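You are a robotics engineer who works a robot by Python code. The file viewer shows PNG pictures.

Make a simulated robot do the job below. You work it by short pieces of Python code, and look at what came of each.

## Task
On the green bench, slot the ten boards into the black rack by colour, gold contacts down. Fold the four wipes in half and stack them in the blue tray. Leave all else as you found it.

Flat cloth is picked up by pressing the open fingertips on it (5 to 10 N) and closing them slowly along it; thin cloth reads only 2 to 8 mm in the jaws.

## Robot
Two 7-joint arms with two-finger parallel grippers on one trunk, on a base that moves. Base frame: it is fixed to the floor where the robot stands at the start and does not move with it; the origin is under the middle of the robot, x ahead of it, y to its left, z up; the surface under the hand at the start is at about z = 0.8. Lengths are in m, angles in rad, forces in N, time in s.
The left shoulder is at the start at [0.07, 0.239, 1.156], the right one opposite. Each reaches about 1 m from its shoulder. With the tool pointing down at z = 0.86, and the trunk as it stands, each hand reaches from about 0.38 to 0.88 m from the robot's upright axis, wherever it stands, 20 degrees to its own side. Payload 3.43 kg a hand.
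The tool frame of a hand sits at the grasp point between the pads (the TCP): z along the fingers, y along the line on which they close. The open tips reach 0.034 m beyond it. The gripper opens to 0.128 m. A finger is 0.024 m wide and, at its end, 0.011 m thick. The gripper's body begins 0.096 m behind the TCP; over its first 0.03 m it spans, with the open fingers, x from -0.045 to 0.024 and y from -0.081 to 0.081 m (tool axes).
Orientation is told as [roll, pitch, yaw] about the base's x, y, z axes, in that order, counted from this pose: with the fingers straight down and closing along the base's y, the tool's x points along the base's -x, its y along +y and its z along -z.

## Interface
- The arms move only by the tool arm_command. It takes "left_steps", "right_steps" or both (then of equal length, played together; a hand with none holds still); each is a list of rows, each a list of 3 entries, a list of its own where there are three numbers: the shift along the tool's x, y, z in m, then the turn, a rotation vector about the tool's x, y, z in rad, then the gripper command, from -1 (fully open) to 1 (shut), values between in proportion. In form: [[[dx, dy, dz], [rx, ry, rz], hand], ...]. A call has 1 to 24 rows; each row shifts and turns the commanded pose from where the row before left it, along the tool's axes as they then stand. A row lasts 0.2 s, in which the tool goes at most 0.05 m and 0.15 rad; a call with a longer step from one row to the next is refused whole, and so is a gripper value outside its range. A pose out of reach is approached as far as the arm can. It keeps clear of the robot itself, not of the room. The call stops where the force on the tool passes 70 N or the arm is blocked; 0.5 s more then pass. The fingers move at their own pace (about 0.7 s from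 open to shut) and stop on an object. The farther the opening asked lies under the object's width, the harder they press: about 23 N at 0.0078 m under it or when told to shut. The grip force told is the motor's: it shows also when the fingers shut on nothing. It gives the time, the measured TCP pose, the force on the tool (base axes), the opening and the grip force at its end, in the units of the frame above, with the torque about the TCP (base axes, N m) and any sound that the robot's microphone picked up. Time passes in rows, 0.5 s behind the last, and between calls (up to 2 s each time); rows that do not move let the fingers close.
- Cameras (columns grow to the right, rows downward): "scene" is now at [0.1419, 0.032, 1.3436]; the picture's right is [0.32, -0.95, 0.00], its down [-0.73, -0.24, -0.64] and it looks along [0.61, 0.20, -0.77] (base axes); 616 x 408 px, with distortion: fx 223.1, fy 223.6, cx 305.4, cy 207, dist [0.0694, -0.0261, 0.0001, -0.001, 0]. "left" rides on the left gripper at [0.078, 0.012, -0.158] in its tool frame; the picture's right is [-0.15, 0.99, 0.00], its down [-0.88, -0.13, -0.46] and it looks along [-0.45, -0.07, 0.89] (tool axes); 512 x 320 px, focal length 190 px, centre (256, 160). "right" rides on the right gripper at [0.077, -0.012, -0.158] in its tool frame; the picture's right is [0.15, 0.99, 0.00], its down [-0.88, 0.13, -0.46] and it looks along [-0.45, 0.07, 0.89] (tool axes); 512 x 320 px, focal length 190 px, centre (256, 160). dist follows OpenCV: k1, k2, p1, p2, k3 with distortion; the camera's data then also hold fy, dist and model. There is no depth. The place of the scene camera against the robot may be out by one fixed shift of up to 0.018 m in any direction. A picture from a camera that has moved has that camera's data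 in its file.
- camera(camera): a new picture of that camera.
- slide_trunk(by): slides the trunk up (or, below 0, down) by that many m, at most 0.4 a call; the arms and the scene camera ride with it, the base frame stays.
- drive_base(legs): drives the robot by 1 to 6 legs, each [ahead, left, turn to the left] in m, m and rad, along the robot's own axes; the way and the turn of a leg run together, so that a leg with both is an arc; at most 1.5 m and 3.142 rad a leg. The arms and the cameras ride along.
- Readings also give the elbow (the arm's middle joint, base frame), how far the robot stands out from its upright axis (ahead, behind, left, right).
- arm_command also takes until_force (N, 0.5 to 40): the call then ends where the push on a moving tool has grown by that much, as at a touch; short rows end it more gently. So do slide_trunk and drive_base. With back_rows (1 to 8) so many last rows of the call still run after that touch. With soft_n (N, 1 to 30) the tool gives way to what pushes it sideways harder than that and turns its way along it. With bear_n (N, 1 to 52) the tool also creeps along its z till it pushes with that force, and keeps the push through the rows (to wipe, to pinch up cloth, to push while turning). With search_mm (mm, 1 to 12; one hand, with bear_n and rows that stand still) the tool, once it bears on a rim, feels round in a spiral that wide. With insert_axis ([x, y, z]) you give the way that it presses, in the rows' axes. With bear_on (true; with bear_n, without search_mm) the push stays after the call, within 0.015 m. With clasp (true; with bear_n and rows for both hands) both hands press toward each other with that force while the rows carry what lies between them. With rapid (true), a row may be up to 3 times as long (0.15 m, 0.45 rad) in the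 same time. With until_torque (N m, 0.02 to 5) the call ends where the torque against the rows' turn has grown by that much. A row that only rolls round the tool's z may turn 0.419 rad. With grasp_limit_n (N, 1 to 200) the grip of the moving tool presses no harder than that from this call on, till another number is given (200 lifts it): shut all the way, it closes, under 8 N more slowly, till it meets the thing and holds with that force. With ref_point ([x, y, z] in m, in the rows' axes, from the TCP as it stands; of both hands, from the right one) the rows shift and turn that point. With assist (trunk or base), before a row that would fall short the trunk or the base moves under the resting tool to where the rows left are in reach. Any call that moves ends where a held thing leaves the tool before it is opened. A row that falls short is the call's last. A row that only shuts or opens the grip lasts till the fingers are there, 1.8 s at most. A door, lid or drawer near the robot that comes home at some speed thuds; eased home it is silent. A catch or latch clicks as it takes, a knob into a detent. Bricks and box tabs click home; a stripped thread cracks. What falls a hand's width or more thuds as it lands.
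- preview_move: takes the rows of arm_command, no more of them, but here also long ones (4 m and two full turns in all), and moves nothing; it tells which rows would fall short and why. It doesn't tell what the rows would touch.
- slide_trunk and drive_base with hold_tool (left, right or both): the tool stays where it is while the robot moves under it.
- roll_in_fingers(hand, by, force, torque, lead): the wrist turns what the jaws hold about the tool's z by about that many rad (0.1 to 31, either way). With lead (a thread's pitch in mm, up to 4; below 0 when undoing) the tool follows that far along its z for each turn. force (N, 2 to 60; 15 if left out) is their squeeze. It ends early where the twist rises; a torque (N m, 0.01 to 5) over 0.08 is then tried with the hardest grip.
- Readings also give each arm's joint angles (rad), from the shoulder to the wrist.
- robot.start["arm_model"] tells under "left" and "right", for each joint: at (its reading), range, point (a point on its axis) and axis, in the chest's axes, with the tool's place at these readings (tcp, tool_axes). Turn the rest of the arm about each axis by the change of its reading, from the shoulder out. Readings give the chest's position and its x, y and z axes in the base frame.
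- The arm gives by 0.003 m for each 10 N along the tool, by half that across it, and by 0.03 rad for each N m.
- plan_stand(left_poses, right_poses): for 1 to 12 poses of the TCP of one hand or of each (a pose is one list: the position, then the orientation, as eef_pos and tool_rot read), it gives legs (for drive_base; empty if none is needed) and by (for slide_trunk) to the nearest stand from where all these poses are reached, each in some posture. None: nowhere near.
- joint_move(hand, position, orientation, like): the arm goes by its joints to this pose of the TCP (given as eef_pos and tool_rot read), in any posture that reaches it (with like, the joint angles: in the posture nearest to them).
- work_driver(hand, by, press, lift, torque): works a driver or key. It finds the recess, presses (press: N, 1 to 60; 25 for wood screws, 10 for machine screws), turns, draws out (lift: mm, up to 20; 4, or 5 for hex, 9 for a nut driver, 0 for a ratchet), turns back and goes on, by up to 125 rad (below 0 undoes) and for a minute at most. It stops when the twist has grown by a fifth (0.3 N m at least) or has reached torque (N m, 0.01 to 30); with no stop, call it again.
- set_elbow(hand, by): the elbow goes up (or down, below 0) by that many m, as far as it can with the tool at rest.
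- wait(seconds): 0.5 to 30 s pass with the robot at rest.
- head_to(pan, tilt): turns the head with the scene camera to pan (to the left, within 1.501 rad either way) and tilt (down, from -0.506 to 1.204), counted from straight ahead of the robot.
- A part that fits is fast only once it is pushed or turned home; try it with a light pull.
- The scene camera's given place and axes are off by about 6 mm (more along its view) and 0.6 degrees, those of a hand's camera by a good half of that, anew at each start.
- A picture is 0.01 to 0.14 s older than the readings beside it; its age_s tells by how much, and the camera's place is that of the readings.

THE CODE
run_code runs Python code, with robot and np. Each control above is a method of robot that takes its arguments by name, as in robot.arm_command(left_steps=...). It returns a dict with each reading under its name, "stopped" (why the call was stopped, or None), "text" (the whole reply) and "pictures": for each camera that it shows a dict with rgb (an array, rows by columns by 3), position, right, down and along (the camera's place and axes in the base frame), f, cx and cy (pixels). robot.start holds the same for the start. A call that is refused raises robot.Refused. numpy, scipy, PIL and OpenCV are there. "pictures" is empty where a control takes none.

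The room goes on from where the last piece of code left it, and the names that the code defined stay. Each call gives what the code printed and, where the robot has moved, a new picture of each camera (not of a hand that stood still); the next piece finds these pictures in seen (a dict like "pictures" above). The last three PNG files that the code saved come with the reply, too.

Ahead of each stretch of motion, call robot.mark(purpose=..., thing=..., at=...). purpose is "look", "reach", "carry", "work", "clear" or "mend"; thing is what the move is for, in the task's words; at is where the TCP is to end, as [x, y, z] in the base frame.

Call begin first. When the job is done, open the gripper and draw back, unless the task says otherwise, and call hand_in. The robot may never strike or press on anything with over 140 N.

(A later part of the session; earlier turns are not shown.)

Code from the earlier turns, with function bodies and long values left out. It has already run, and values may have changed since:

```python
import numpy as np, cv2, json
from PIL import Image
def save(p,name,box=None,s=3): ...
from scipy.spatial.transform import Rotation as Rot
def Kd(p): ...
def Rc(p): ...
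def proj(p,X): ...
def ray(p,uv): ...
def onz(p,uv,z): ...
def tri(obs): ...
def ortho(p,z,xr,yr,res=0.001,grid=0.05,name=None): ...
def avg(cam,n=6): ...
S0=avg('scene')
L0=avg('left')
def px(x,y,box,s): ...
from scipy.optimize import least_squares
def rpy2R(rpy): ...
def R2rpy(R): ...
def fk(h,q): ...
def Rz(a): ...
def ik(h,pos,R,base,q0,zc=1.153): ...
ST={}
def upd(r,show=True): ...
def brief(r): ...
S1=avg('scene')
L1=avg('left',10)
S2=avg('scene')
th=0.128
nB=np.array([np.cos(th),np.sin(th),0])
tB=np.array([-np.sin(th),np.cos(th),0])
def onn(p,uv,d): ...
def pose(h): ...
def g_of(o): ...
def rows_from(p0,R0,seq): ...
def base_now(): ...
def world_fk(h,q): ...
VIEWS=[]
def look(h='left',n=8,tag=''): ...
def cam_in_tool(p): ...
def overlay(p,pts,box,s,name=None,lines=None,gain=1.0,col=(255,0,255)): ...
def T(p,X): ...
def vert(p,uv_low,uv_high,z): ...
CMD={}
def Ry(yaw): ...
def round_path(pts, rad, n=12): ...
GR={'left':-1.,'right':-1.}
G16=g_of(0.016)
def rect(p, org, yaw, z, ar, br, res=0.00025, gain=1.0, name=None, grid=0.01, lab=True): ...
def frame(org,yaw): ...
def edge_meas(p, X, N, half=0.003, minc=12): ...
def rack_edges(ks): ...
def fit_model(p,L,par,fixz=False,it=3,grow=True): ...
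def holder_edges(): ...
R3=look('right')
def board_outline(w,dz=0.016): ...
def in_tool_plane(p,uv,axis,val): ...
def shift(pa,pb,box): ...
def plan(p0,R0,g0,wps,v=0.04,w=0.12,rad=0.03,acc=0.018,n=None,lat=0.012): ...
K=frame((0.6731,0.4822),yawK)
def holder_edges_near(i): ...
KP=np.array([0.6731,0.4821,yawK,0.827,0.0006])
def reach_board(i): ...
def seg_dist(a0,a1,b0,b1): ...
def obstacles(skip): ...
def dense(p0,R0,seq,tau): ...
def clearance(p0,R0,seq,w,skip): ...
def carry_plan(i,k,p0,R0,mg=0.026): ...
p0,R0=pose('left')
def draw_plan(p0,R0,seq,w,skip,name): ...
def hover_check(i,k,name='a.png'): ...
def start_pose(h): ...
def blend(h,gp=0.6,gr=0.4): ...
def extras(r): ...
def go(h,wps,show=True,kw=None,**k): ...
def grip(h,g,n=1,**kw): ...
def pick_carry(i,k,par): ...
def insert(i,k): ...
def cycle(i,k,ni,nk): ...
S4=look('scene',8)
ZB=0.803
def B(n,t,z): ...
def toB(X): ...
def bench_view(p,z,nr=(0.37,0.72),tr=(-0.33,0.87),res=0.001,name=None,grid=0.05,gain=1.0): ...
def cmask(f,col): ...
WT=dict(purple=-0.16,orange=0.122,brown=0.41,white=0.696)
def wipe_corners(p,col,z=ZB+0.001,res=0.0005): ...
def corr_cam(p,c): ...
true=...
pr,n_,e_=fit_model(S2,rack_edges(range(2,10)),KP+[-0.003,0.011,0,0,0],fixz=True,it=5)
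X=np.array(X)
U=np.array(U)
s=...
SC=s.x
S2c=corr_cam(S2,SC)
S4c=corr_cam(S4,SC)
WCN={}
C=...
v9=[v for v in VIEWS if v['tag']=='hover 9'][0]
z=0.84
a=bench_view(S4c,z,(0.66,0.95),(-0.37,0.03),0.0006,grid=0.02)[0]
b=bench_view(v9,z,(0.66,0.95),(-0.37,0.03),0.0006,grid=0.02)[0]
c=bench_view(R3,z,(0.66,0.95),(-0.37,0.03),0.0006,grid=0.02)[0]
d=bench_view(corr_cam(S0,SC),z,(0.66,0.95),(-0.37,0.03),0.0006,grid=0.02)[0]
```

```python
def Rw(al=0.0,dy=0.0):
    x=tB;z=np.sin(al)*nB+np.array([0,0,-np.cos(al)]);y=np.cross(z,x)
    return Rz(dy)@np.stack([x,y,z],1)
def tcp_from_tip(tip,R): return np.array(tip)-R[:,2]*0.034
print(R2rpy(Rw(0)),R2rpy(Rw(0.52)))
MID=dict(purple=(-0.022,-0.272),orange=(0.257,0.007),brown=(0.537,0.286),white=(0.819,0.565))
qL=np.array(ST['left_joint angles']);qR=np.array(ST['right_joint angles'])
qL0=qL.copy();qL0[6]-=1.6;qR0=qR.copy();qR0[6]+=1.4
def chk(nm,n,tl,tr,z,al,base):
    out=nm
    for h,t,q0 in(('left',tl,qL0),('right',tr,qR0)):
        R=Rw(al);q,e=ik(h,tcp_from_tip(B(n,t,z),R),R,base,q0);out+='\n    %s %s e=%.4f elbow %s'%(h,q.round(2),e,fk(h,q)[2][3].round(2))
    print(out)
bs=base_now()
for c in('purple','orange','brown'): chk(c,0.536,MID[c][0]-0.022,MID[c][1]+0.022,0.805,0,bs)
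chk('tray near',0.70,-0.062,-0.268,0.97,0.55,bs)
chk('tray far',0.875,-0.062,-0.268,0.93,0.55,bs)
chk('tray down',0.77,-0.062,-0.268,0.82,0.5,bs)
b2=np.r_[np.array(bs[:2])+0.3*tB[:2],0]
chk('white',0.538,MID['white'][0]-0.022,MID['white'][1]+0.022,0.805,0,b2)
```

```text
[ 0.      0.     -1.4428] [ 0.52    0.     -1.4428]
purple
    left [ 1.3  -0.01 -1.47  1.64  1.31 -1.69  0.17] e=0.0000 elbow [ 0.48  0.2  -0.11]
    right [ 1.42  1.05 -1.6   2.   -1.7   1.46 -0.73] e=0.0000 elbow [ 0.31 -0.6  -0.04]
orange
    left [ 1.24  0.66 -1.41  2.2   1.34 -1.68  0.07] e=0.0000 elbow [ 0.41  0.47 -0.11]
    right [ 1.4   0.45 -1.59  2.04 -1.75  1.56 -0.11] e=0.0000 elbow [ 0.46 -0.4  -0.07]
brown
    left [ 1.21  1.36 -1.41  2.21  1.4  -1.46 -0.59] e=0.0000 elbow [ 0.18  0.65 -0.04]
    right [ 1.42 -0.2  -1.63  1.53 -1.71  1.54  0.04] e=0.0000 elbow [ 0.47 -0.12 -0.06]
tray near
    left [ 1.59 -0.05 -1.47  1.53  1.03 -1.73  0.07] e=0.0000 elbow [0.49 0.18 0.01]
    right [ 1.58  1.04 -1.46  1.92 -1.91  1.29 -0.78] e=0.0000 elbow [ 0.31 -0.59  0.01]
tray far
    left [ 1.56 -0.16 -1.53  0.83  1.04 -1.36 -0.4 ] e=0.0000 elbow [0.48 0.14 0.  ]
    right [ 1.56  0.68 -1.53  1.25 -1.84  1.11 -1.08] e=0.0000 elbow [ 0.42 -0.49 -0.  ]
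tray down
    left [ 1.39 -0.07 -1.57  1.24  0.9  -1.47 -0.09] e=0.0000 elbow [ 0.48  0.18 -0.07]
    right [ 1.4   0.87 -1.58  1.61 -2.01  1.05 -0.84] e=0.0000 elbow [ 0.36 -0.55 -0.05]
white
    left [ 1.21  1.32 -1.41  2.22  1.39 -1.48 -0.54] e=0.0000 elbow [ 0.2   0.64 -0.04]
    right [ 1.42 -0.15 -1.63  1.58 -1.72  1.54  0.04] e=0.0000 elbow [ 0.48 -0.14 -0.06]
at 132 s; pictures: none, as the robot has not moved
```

```python
def plan2(wl,wr,kl=None,kr=None,**k):
    S={};st={}
    for h,w in(('left',wl),('right',wr)):
        st[h]=start_pose(h);kk=dict(k);kk.update((kl if h=='left' else kr) or {});S[h]=(w,kk)
    N=max(len(plan(*st[h],GR[h],S[h][0],**S[h][1])) for h in S)
    seq={h:plan(*st[h],GR[h],S[h][0],**{**S[h][1],'n':N}) for h in S}
    return seq,{h:rows_from(*st[h],seq[h]) for h in S}
def show2(r,seq=None):
    print('t',r['t'],'stop',r['stopped'],extras(r))
    for h in('left','right'):
        p,R=pose(h);tip=toB(p+R[:,2]*0.034)[0]
        print(' ',h,'tip ntz',tip,'rot',r[h+'_tool_rot'],'F',r[h+'_contact_force'],'o',r[h+'_opening'],'g',r[h+'_grasp_force'],'' if seq is None else 'err %s'%((p-seq[h][-1][0])*1000).round(1))
def run2(seq,rows,**kw):
    n=len(rows['left'])
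    if n>24: print('long',n)
    for i in range(0,n,24):
        r=upd(robot.arm_command(left_steps=rows['left'][i:i+24],right_steps=rows['right'][i:i+24],**kw),False)
        if r['stopped']: break
    for h in rows:
        GR[h]=rows[h][-1][2]
        if r['stopped']: CMD.pop(h,None)
        else: CMD[h]=seq[h][-1][:2]
    print('rows',n,end=' ');show2(r,seq);return r
def prev2(rows): print(robot.preview_move(left_steps=rows['left'][:24],right_steps=rows['right'][:24])['text'])
OP=0.05;GO=g_of(OP)
NM={'left':0.5385,'right':0.5335}
def pinch_pt(col,h,z): 
    t=MID[col][0]-0.022 if h=='left' else MID[col][1]+0.022
    return tcp_from_tip(B(NM[h],t,z),Rw(0))
p,R=start_pose('left')
tl=pinch_pt('orange','left',0.817);tr=pinch_pt('orange','right',0.817)
wl=[([p[0],p[1],0.926],R,G16,0.025),([0.58,0.41,0.926],Ry(-0.35),0.7),(tl+[0,0,0.04],Ry(-1.36),GO),(tl,Rw(0),GO)]
wr=[(tr+[0.005,-0.02,0.05],Ry(-1.36),GO),(tr,Rw(0),GO)]
seq,rows=plan2(wl,wr,kl=dict(rad=[0,0.012,0.05,0.03,0]),v=0.045,w=0.145)
print(len(rows['left']));prev2(rows)
for a,b in zip(seq['left'],seq['right']): print(a[0].round(3),R2rpy(a[1])[2].round(2),b[0].round(3),R2rpy(b[1])[2].round(2))
```

```text
21
every row is in reach
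[0.673 0.483 0.901] 0.51 [0.609 0.04  1.008] -0.02
[0.672 0.482 0.92 ] 0.51 [0.607 0.041 1.004] -0.06
[0.669 0.479 0.925] 0.5 [0.603 0.043 0.999] -0.13
[0.666 0.477 0.926] 0.45 [0.597 0.045 0.992] -0.22
[0.658 0.471 0.926] 0.38 [0.592 0.048 0.984] -0.31
[0.644 0.46  0.926] 0.24 [0.586 0.05  0.977] -0.41
[0.628 0.448 0.926] 0.1 [0.581 0.053 0.97 ] -0.5
[0.613 0.436 0.926] -0.04 [0.575 0.056 0.962] -0.59
[0.598 0.422 0.925] -0.19 [0.57  0.058 0.955] -0.69
[0.583 0.408 0.923] -0.33 [0.565 0.061 0.947] -0.78
[0.571 0.395 0.92 ] -0.48 [0.559 0.063 0.94 ] -0.87
[0.56  0.381 0.916] -0.62 [0.554 0.066 0.933] -0.97
[0.549 0.365 0.912] -0.77 [0.548 0.069 0.925] -1.06
[0.538 0.35  0.907] -0.91 [0.544 0.071 0.919] -1.14
[0.527 0.334 0.902] -1.06 [0.541 0.072 0.914] -1.21
[0.519 0.322 0.897] -1.17 [0.539 0.074 0.91 ] -1.28
[0.515 0.317 0.895] -1.25 [0.537 0.075 0.906] -1.35
[0.512 0.313 0.892] -1.33 [0.53  0.082 0.889] -1.38
[0.507 0.306 0.883] -1.38 [0.527 0.089 0.869] -1.41
[0.504 0.302 0.864] -1.42 [0.526 0.095 0.857] -1.43
[0.504 0.302 0.851] -1.44 [0.525 0.097 0.851] -1.44
at 132 s; pictures: scene
```

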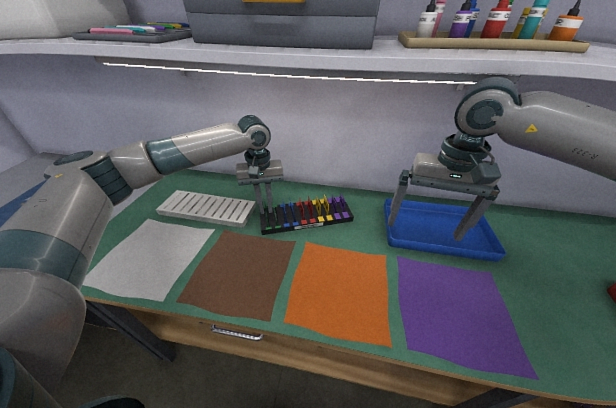

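```python
S0c=corr_cam(S0,SC);S1c=corr_cam(S1,SC)
pR=np.array([0.6104,0.040,1.0094]);RR=rpy2R([-0.002,0.003,0])
def tl_(X): return np.array(X)@RR.T+pR
ims=[]
for s_,box in((S0c,(335,50,425,130)),(S1c,(430,75,520,155))):
    L=[tl_([[x,-0.04,-0.17],[x,0.02,-0.17]]) for x in(0.06,0.08,0.10,0.12)]
    ims.append(overlay(s_,tl_([[0.077,-0.012,-0.158]]),box,8,lines=L,gain=1.4))
Image.fromarray(np.hstack(ims)).save('a.png')
pL=np.array([0.38,0.6585,1.001])
L=[np.array([[x,0.012,-0.13],[x,0.012,-0.22]])@Ry(0).T+pL for x in(-0.06,-0.045,0,0.06,0.08,0.10,0.12)]
_=overlay(S2c,None,(0,100,150,230),7,'b.png',lines=L,gain=1.4)
```

```text
at 132 s; pictures: a.png, b.png
```

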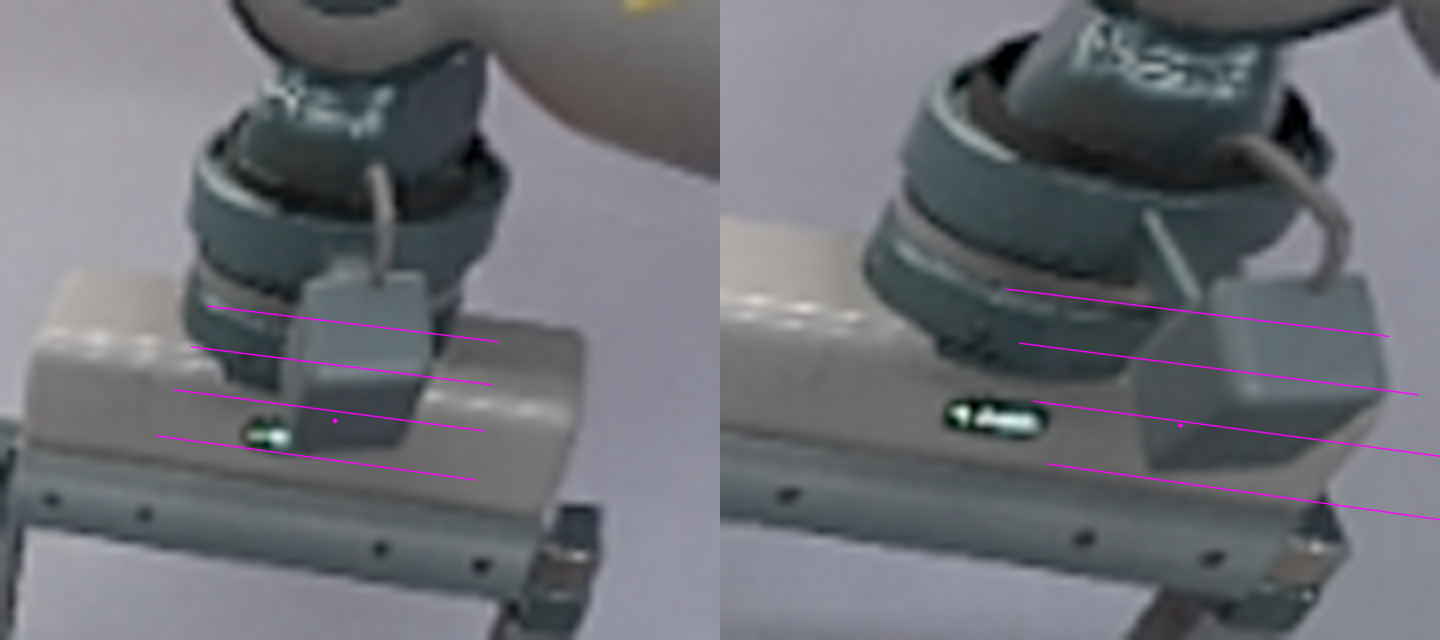

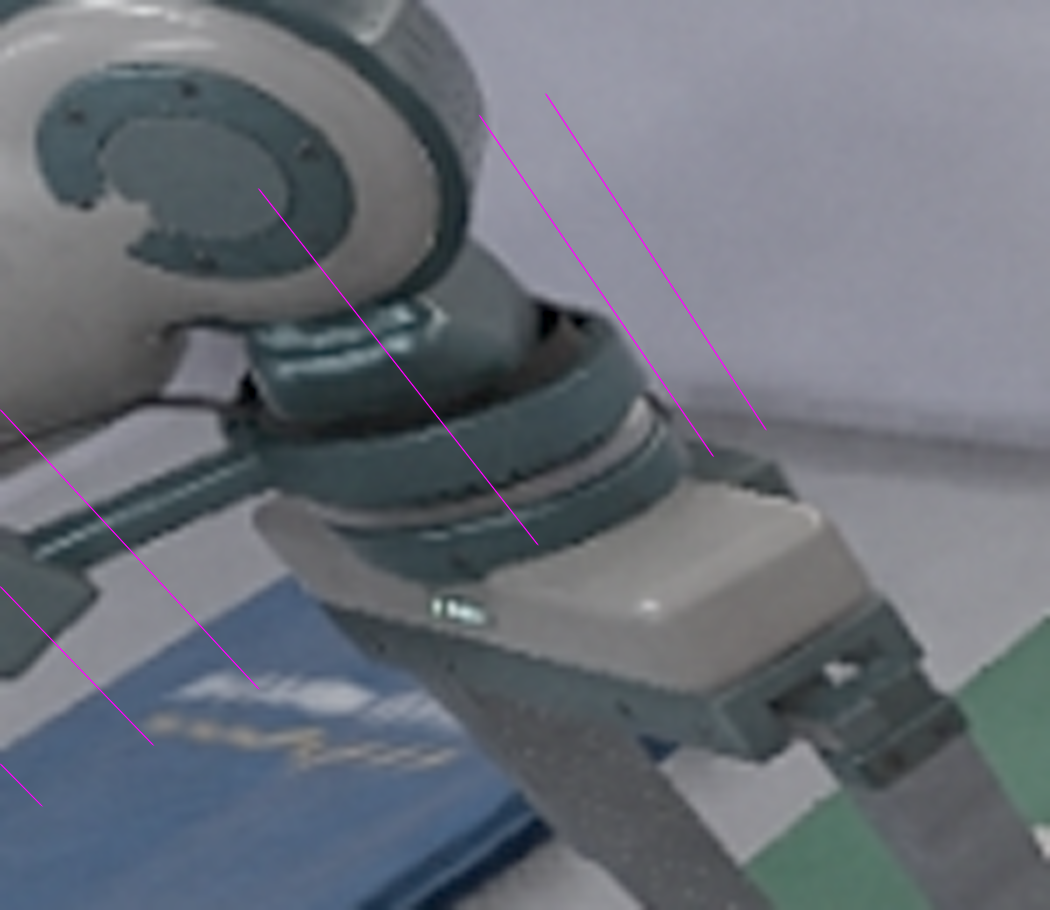

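```python
robot.mark(purpose='reach',thing='orange wipe',at=[float(x) for x in tl-[0,0,0.012]])
r=run2(seq,rows)
vl=look('left',4,'o hover');vr=look('right',4,'o hover');vs=corr_cam(look('scene',4),SC)
a=bench_view(vl,ZB+0.001,(0.39,0.69),(-0.03,0.31),0.0005,grid=0.02)[0];b=bench_view(vr,ZB+0.001,(0.39,0.69),(-0.03,0.31),0.0005,grid=0.02)[0]
Image.fromarray(np.hstack([a,b])).save('a.png')
_=overlay(vs,None,(230,90,470,370),3.5,'b.png')
```

```text
rows 21 t 137.7 stop None {}
  left tip ntz [0.5383 0.2346 0.8169] rot [0.0, 0.005, -1.436] F [-0.1, -0.2, 1.1] o 0.0486 g 0.2 err [-0.1 -0.6 -0.1]
  right tip ntz [0.5328 0.0282 0.8176] rot [-0.002, -0.004, -1.44] F [-0.5, -1.4, -0.4] o 0.05 g 0.1 err [-0.5 -0.8  0.6]
at 138 s; pictures: scene, right, left, a.png, b.png
```

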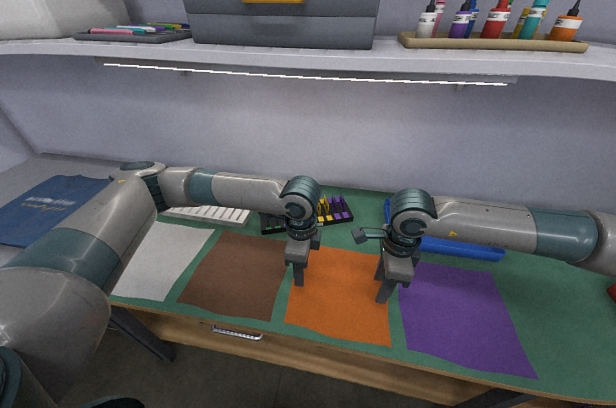

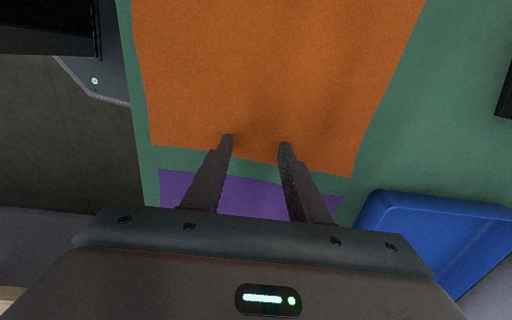

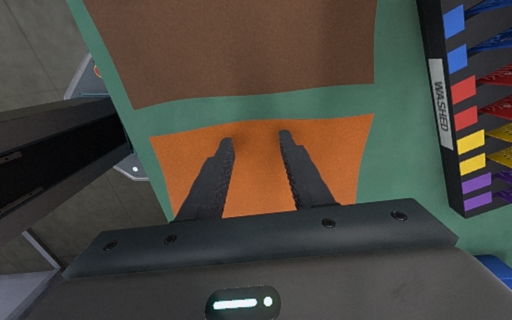

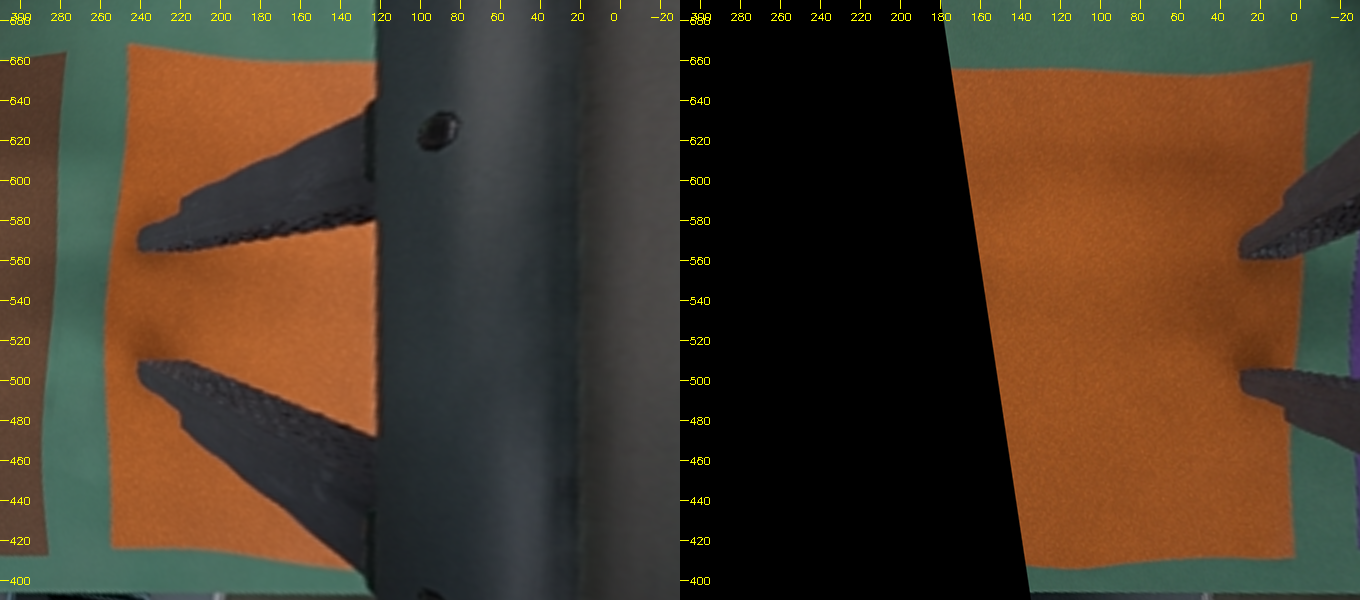

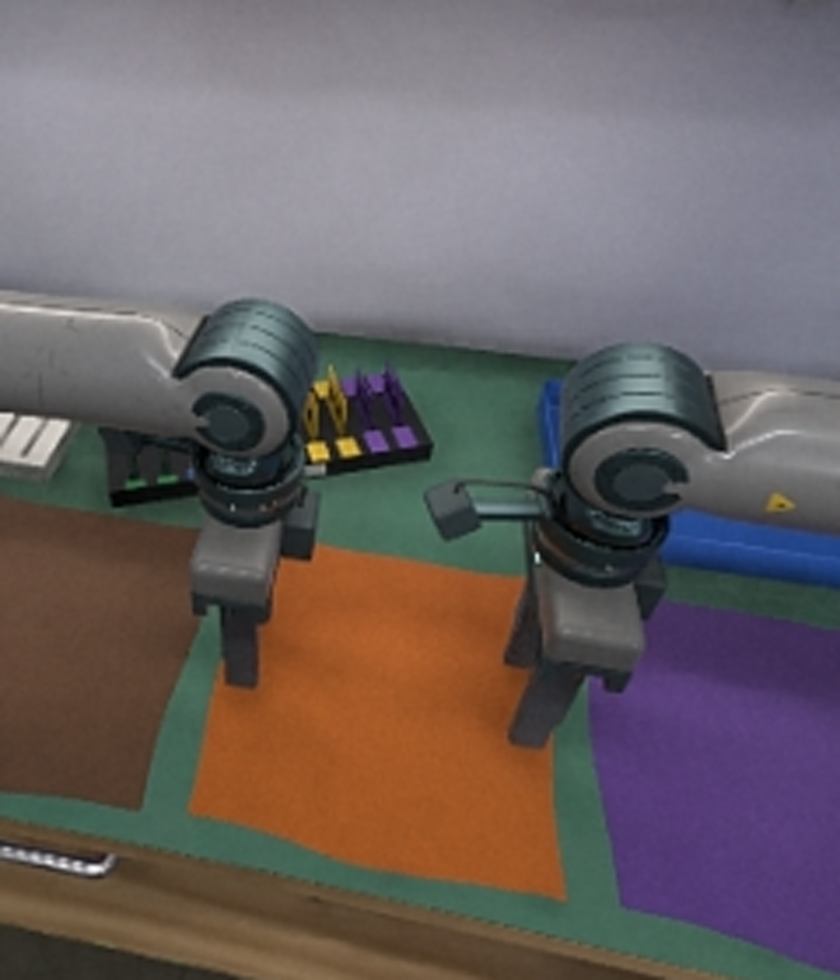

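```python
Z3=[0.,0.,0.]
robot.mark(purpose='reach',thing='orange wipe',at=[float(x) for x in tl-[0,0,0.012]])
L=[[[0,0.002,0.004],Z3,GO],[[0,0,0.003],Z3,GO]]+[[Z3,Z3,GO]]*4
Rr_=[[[0,0,0.004],Z3,GO],[[0,0,0.003],Z3,GO]]+[[Z3,Z3,GO]]*4
r=upd(robot.arm_command(left_steps=L,right_steps=Rr_,bear_n=7),False);show2(r)
print(r['left_moment'],r['right_moment'])
```

```text
t 139.1 stop None {'left_mean force': [-0.19, 0.09, 2.48], 'right_mean force': [-0.45, -1.17, 2.15]}
  left tip ntz [0.5402 0.2353 0.8013] rot [0.002, 0.005, -1.436] F [-0.1, 0.8, 8.8] o 0.0486 g 0.0 
  right tip ntz [0.5327 0.0285 0.8011] rot [0.0, -0.005, -1.44] F [-0.5, -1.6, 10.4] o 0.05 g 0.0 
[-0.01, 0.04, 0.01] [0.03, 0.08, 0.01]
at 139 s; pictures: scene, right, left
```

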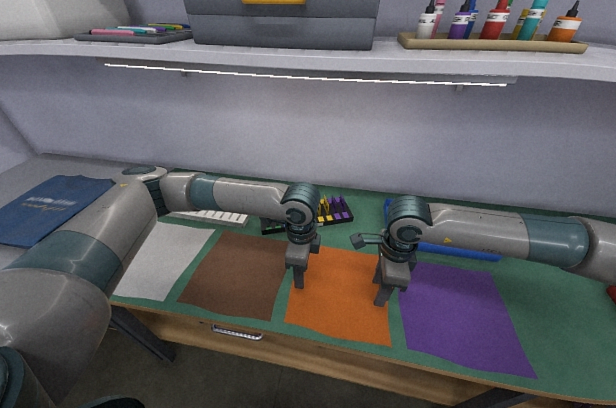

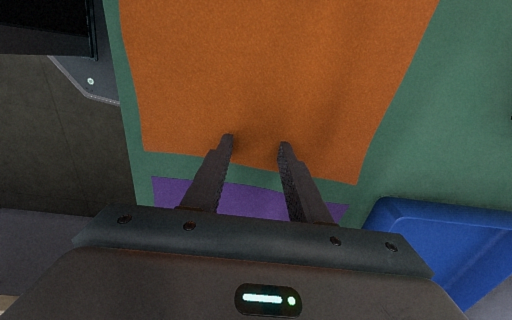

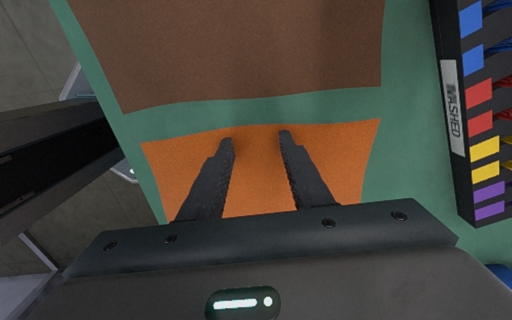

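```python
robot.mark(purpose='work',thing='pinch orange wipe along its middle',at=ST['left_eef_pos'])
ops=[0.044,0.038,0.032,0.026,0.020,0.014,0.008,0.0]
rows=[[Z3,Z3,g_of(o)] for o in ops]
r=upd(robot.arm_command(left_steps=rows,right_steps=rows,bear_n=7),False);show2(r);GR.update(left=1.,right=1.)
def shots(tag,sbox=(230,90,470,370),ss=3.5):
    vl=look('left',3,tag);vr=look('right',3,tag);vs=corr_cam(look('scene',3,tag),SC)
    a=overlay(vl,None,(96,20,416,240),2.4,gain=1.3);b=overlay(vr,None,(96,20,416,240),2.4,gain=1.3)
    Image.fromarray(np.hstack([a,b])).save('a.png')
    overlay(vs,None,sbox,ss,'b.png',gain=1.2)
    return vl,vr,vs
vl,vr,vs=shots('o pinched',(250,210,430,370),6)
```

```text
t 142.5 stop None {'left_mean force': [-0.53, 0.36, 7.09], 'right_mean force': [-0.81, -1.34, 6.91]}
  left tip ntz [0.5408 0.2348 0.8013] rot [0.003, 0.005, -1.442] F [-0.4, 0.8, 6.6] o 0.0022 g 14.3 
  right tip ntz [0.5324 0.0288 0.8011] rot [0.003, 0.002, -1.447] F [-1.1, -1.4, 8.6] o 0.0022 g 21.1
at 143 s; pictures: scene, right, left, a.png, b.png
```

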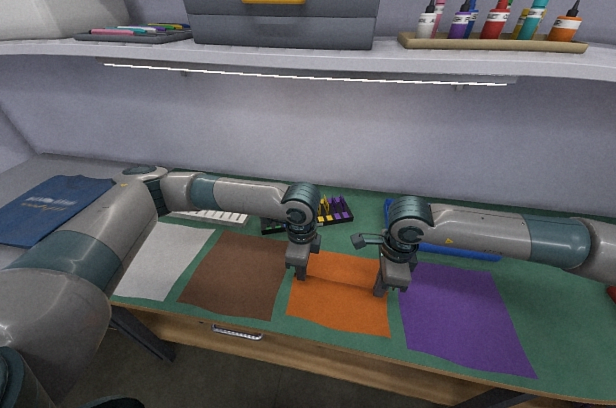

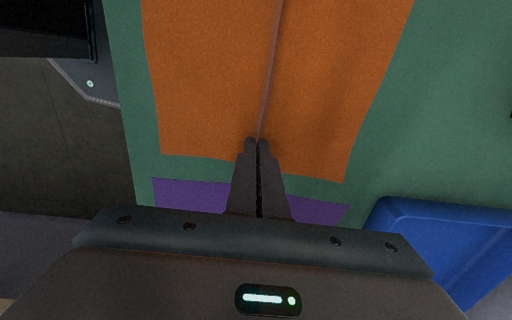

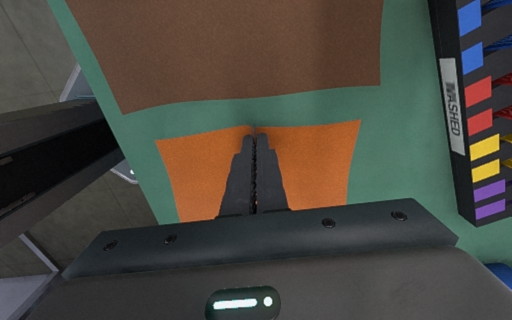

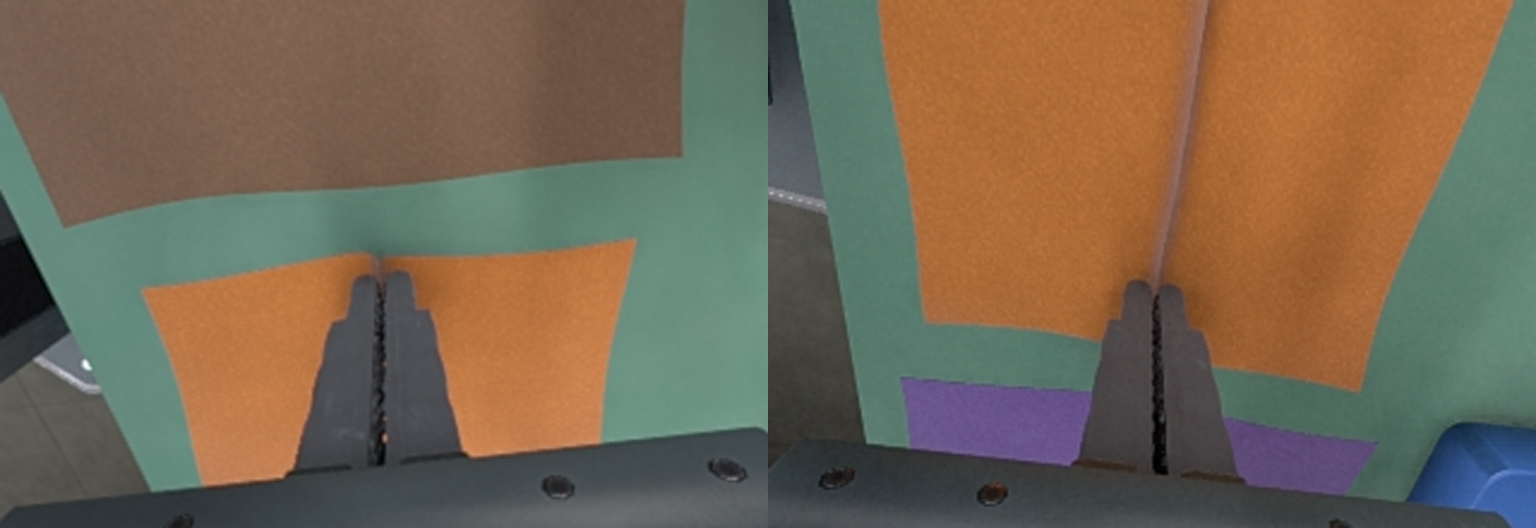

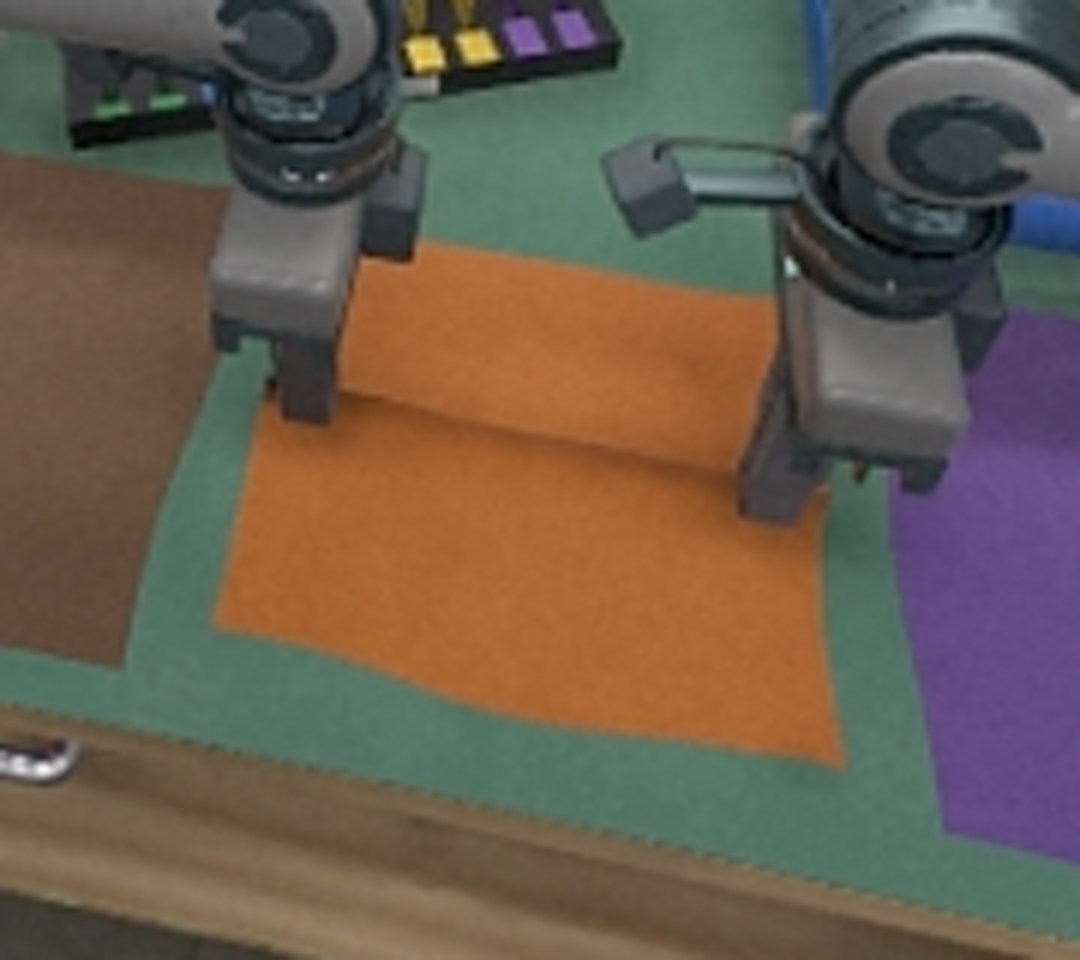

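```python
a=bench_view(vl,0.802,(0.39,0.69),(-0.03,0.31),0.0005,grid=0.02)[0];b=bench_view(vr,0.802,(0.39,0.69),(-0.03,0.31),0.0005,grid=0.02)[0]
Image.fromarray(np.hstack([a,b])).save('c.png')
CMD.clear()
def tips():
    return {h:toB(pose(h)[0]+pose(h)[1][:,2]*0.034)[0] for h in('left','right')}
HOLD={}
def both(pts,g=None,**k):
    # pts: (n, t_mid, z, tilt[,v]) of the line between the fingertips
    W={}
    for h,s in(('left',1),('right',-1)):
        W[h]=[]
        for p in pts:
            R=Rw(p[3]); W[h].append((tcp_from_tip(B(p[0]+s*HOLD.get('dn',0),p[1]+s*HOLD['half'],p[2]),R),R,GR[h] if g is None else g)+tuple(p[4:]))
    return plan2(W['left'],W['right'],**k)
tp=tips();HOLD.update(half=(tp['left'][1]-tp['right'][1])/2,dn=(tp['left'][0]-tp['right'][0])/2)
n0=(tp['left'][0]+tp['right'][0])/2;t0=(tp['left'][1]+tp['right'][1])/2
seq,rows=both([(n0,t0,0.955,0.0)],v=0.022,acc=0.008)
robot.mark(purpose='work',thing='fold orange wipe by lifting its middle',at=[float(x) for x in seq['left'][-1][0]])
r=run2(seq,rows)
vl,vr,vs=shots('o lifted',(230,130,470,350),4.5)
```

```text
rows 9 t 144.8 stop None {}
  left tip ntz [0.5414 0.2356 0.9529] rot [-0.004, 0.0, -1.442] F [-0.3, -0.6, -0.4] o 0.0022 g 14.0 err [ 0.6  0.9 -2.1]
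  right tip ntz [0.5334 0.029  0.9519] rot [-0.005, 0.002, -1.436] F [0.0, -0.7, -0.8] o 0.0022 g 20.1 err [ 1.1  0.3 -3.1]
at 146 s; pictures: scene, right, left, c.png, a.png, b.png
```

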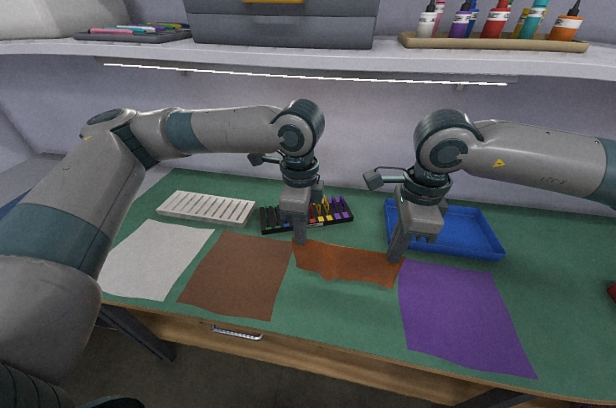

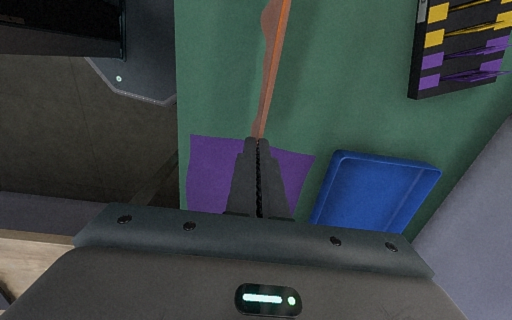

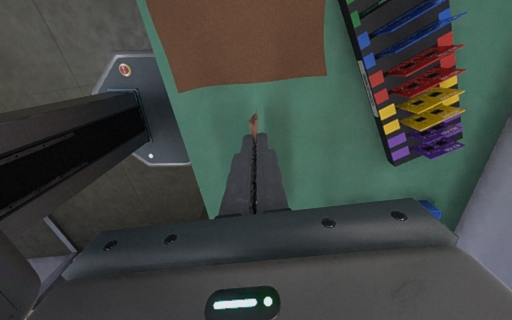

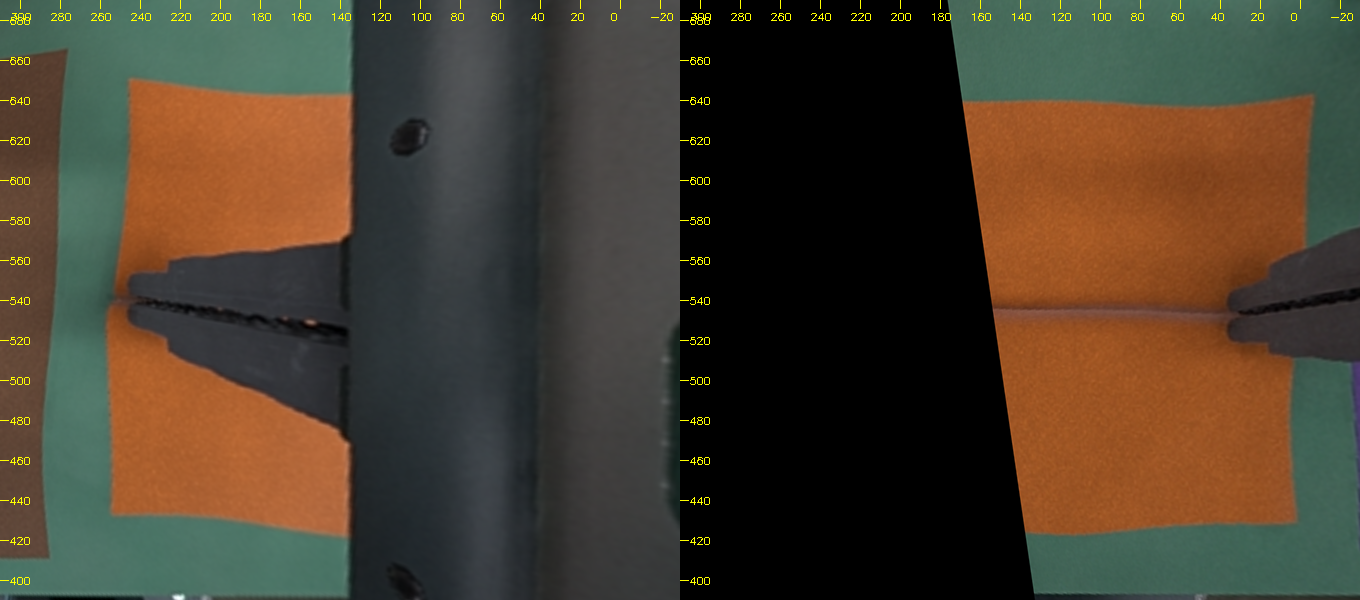

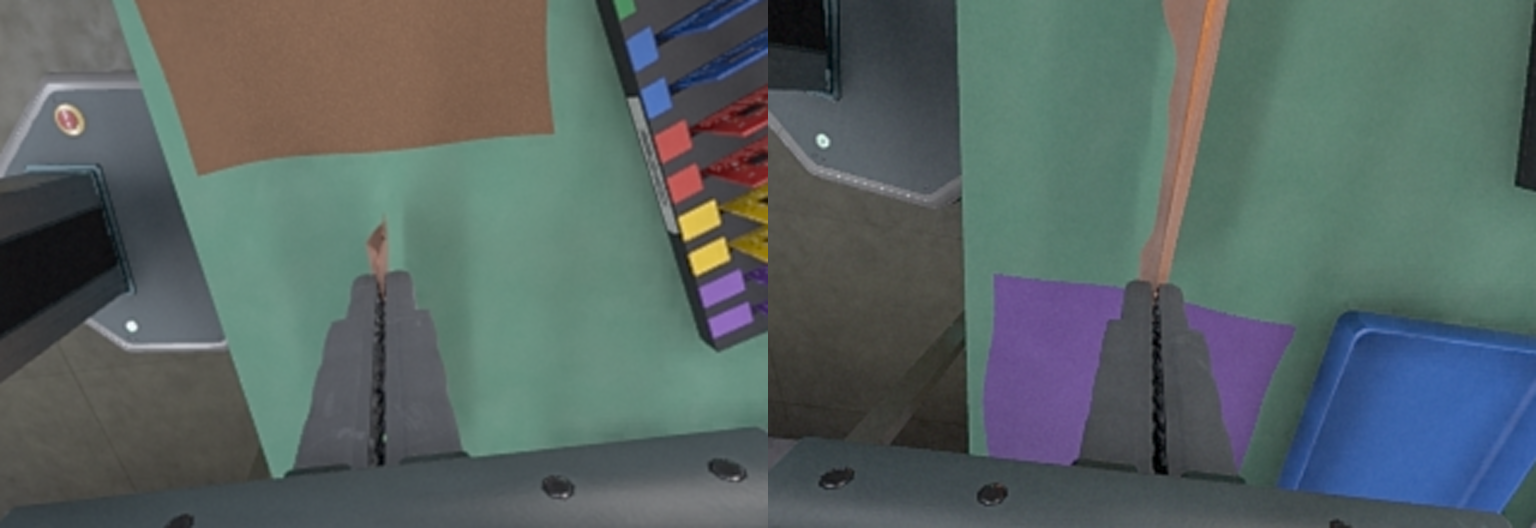

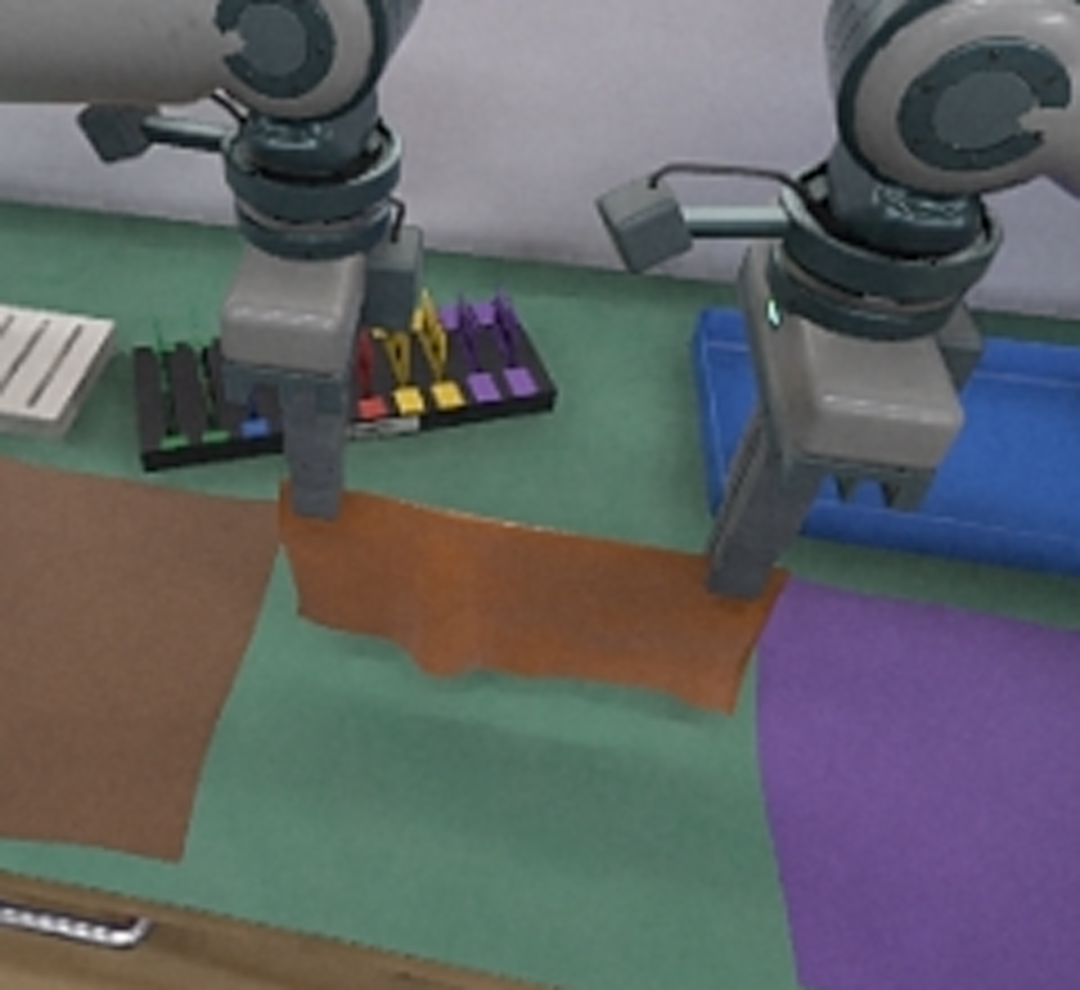

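```python
TT=-0.165
def shelf_gap(seq):
    m=1
    for h in seq:
        for p,R,g in seq[h]:
            w=toB(p-R[:,2]*0.236)[0]
            d=np.hypot(max(0.68-w[0],0),max(1.245-w[2],0)); m=min(m,d-0.06)
    return round(m,3)
CMD.clear()
tp=tips();HOLD.update(half=(tp['left'][1]-tp['right'][1])/2+0.0006,dn=0.001)
pts=[(0.585,-0.12,0.972,0.45),(0.715,TT,0.970,0.66),(0.80,TT,0.944,0.68,0.028),(0.873,TT,0.932,0.66,0.02)]
seq,rows=both(pts,v=0.036,acc=0.008,lat=0.008,rad=0.06)
print(len(rows['left']),'shelf gap',shelf_gap(seq));prev2(rows)
print(np.array([toB(s[0]+s[1][:,2]*0.034)[0] for s in seq['left']]).round(3))
```

```text
21 shelf gap 0.036
every row is in reach
[[ 0.543  0.228  0.953]
 [ 0.546  0.212  0.954]
 [ 0.55   0.188  0.956]
 [ 0.555  0.157  0.958]
 [ 0.562  0.122  0.961]
 [ 0.568  0.086  0.963]
 [ 0.574  0.051  0.966]
 [ 0.583  0.019  0.969]
 [ 0.597 -0.004  0.971]
 [ 0.617 -0.022  0.971]
 [ 0.645 -0.037  0.971]
 [ 0.68  -0.048  0.97 ]
 [ 0.712 -0.056  0.967]
 [ 0.739 -0.06   0.962]
 [ 0.766 -0.061  0.955]
 [ 0.792 -0.061  0.948]
 [ 0.812 -0.061  0.943]
 [ 0.831 -0.061  0.939]
 [ 0.851 -0.061  0.936]
 [ 0.866 -0.061  0.933]
 [ 0.874 -0.061  0.932]]
at 146 s; pictures: scene
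```

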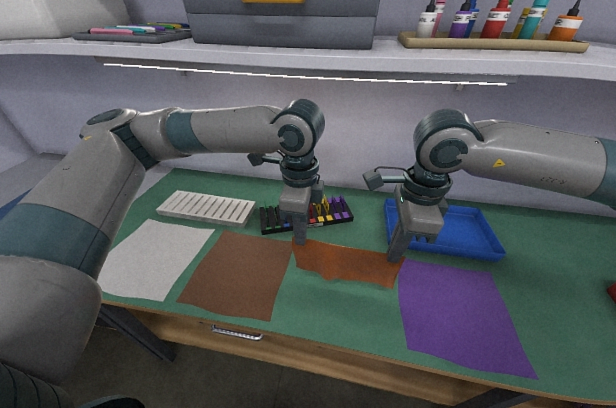

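```python
robot.mark(purpose='carry',thing='orange wipe to blue tray',at=[float(x) for x in seq['left'][-1][0]])
r=run2(seq,rows)
vl,vr,vs=shots('o over tray',(330,100,560,290),5)
```

```text
rows 21 t 150.6 stop None {}
  left tip ntz [ 0.8729 -0.0635  0.9334] rot [0.663, 0.0, -1.445] F [-0.3, -3.1, 0.1] o 0.0022 g 14.3 err [-0.9 -2.5  1.3]
  right tip ntz [ 0.8707 -0.2716  0.934 ] rot [0.667, -0.007, -1.445] F [0.0, 2.0, 0.0] o 0.0022 g 21.2 err [-1.1 -2.6  1.8]
at 152 s; pictures: scene, right, left, a.png, b.png
```

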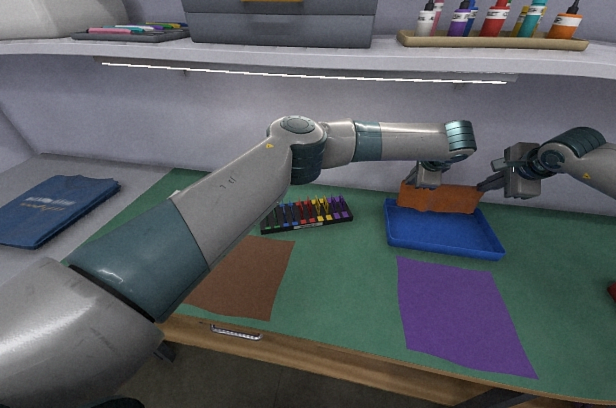

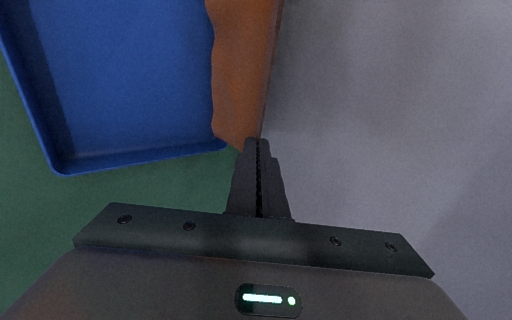

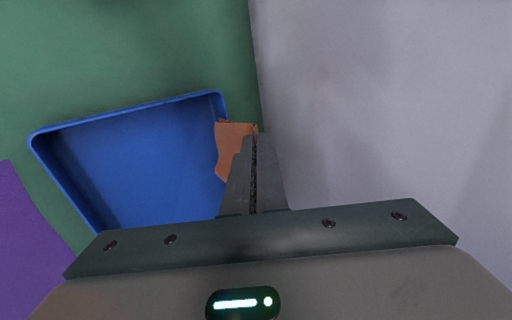

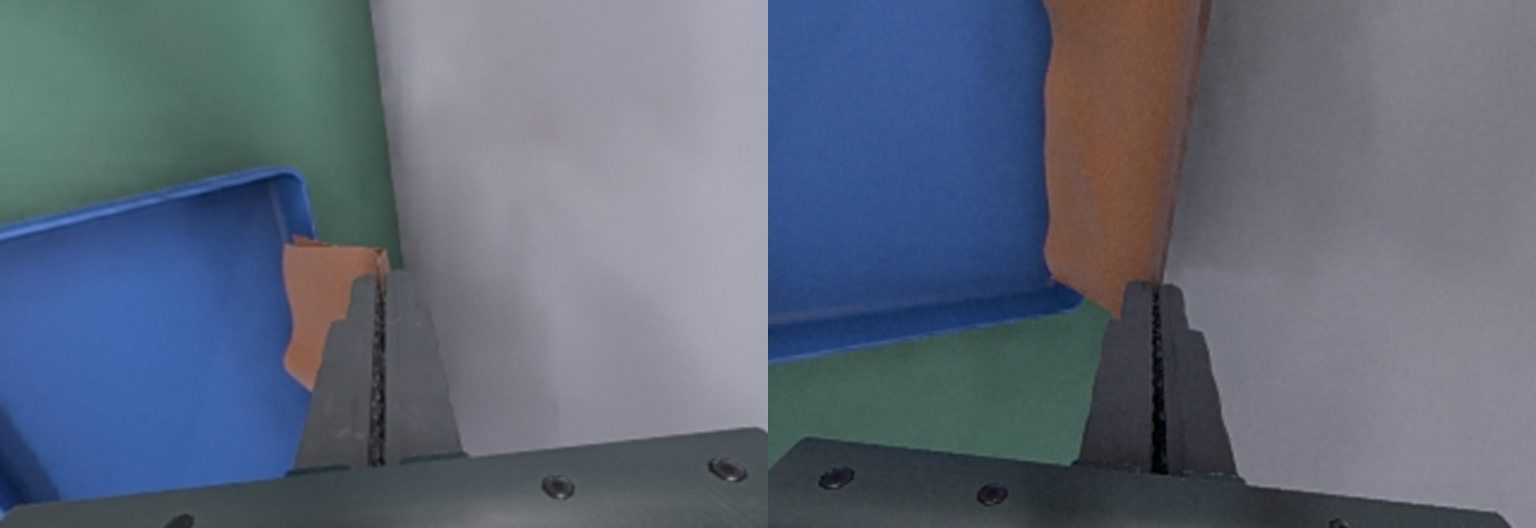

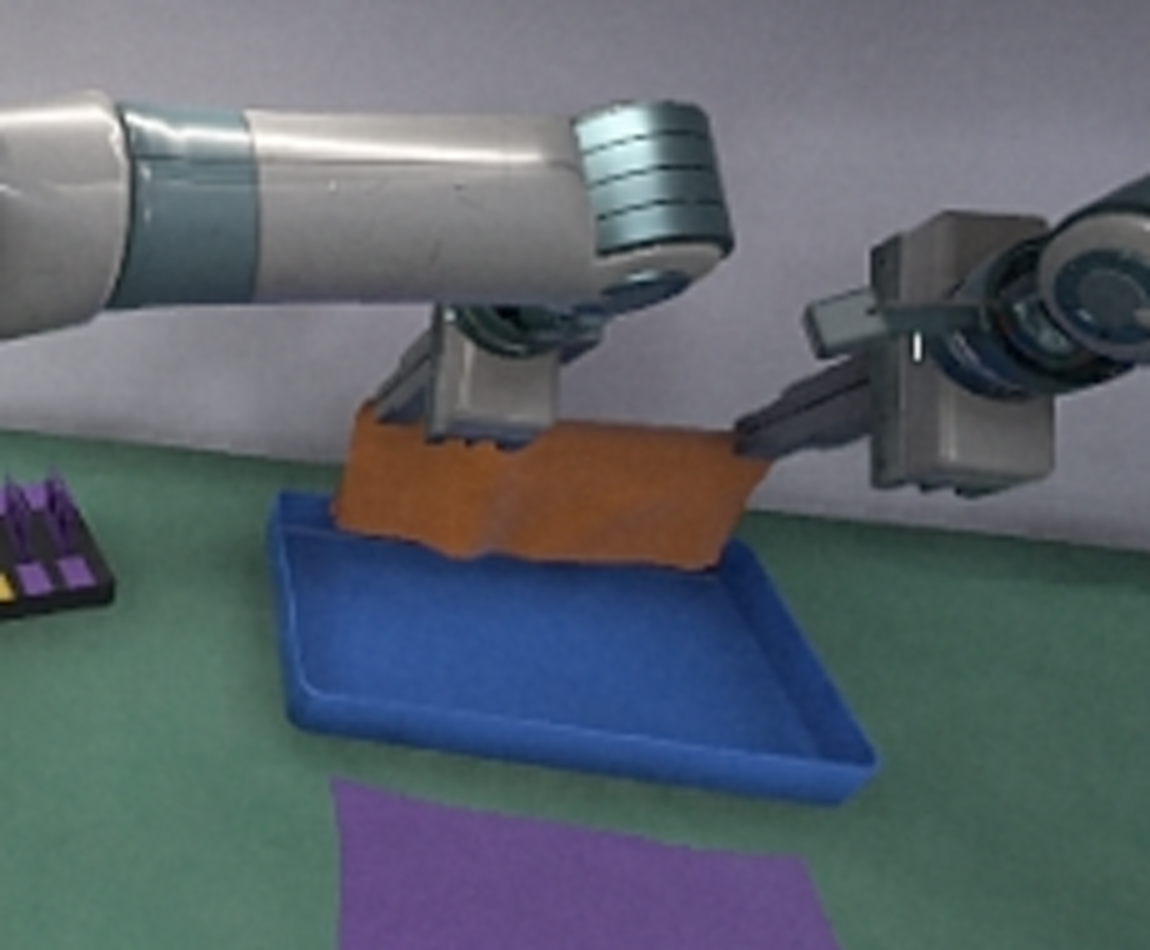

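```python
hb=(96,20);sb=(330,100)
for nm,ob in [('left corner',[(vl,px(285,248,hb,2.4)),(vs,px(333,525,sb,5))]),('right corner',[(vr,px(1050-768,275,hb,2.4)),(vs,px(718,567,sb,5))]),('ripple',[(vl,px(286,365,hb,2.4)),(vs,px(470,557,sb,5))])]:
    X_,res=tri(ob);print(nm,toB(X_),res)
a=bench_view(vl,0.838,(0.66,0.95),(-0.37,0.03),0.0006,grid=0.02,gain=1.4)[0];b=bench_view(vr,0.838,(0.66,0.95),(-0.37,0.03),0.0006,grid=0.02,gain=1.4)[0]
Image.fromarray(np.hstack([a,b])).save('a.png')
_=overlay(vl,None,(195,100,275,190),10,'b.png',gain=1.3)
```

```text
left corner [[ 0.8777 -0.0544  0.8256]] [array([-0.31, -1.58]), array([0.71, 0.04])]
right corner [[ 0.875  -0.2998  0.8282]] [array([ 0.36, -0.73]), array([0.44, 0.13])]
ripple [[ 0.858  -0.1373  0.8249]] [array([0.82, 1.73]), array([-1.01,  0.22])]
at 152 s; pictures: a.png, b.png
```

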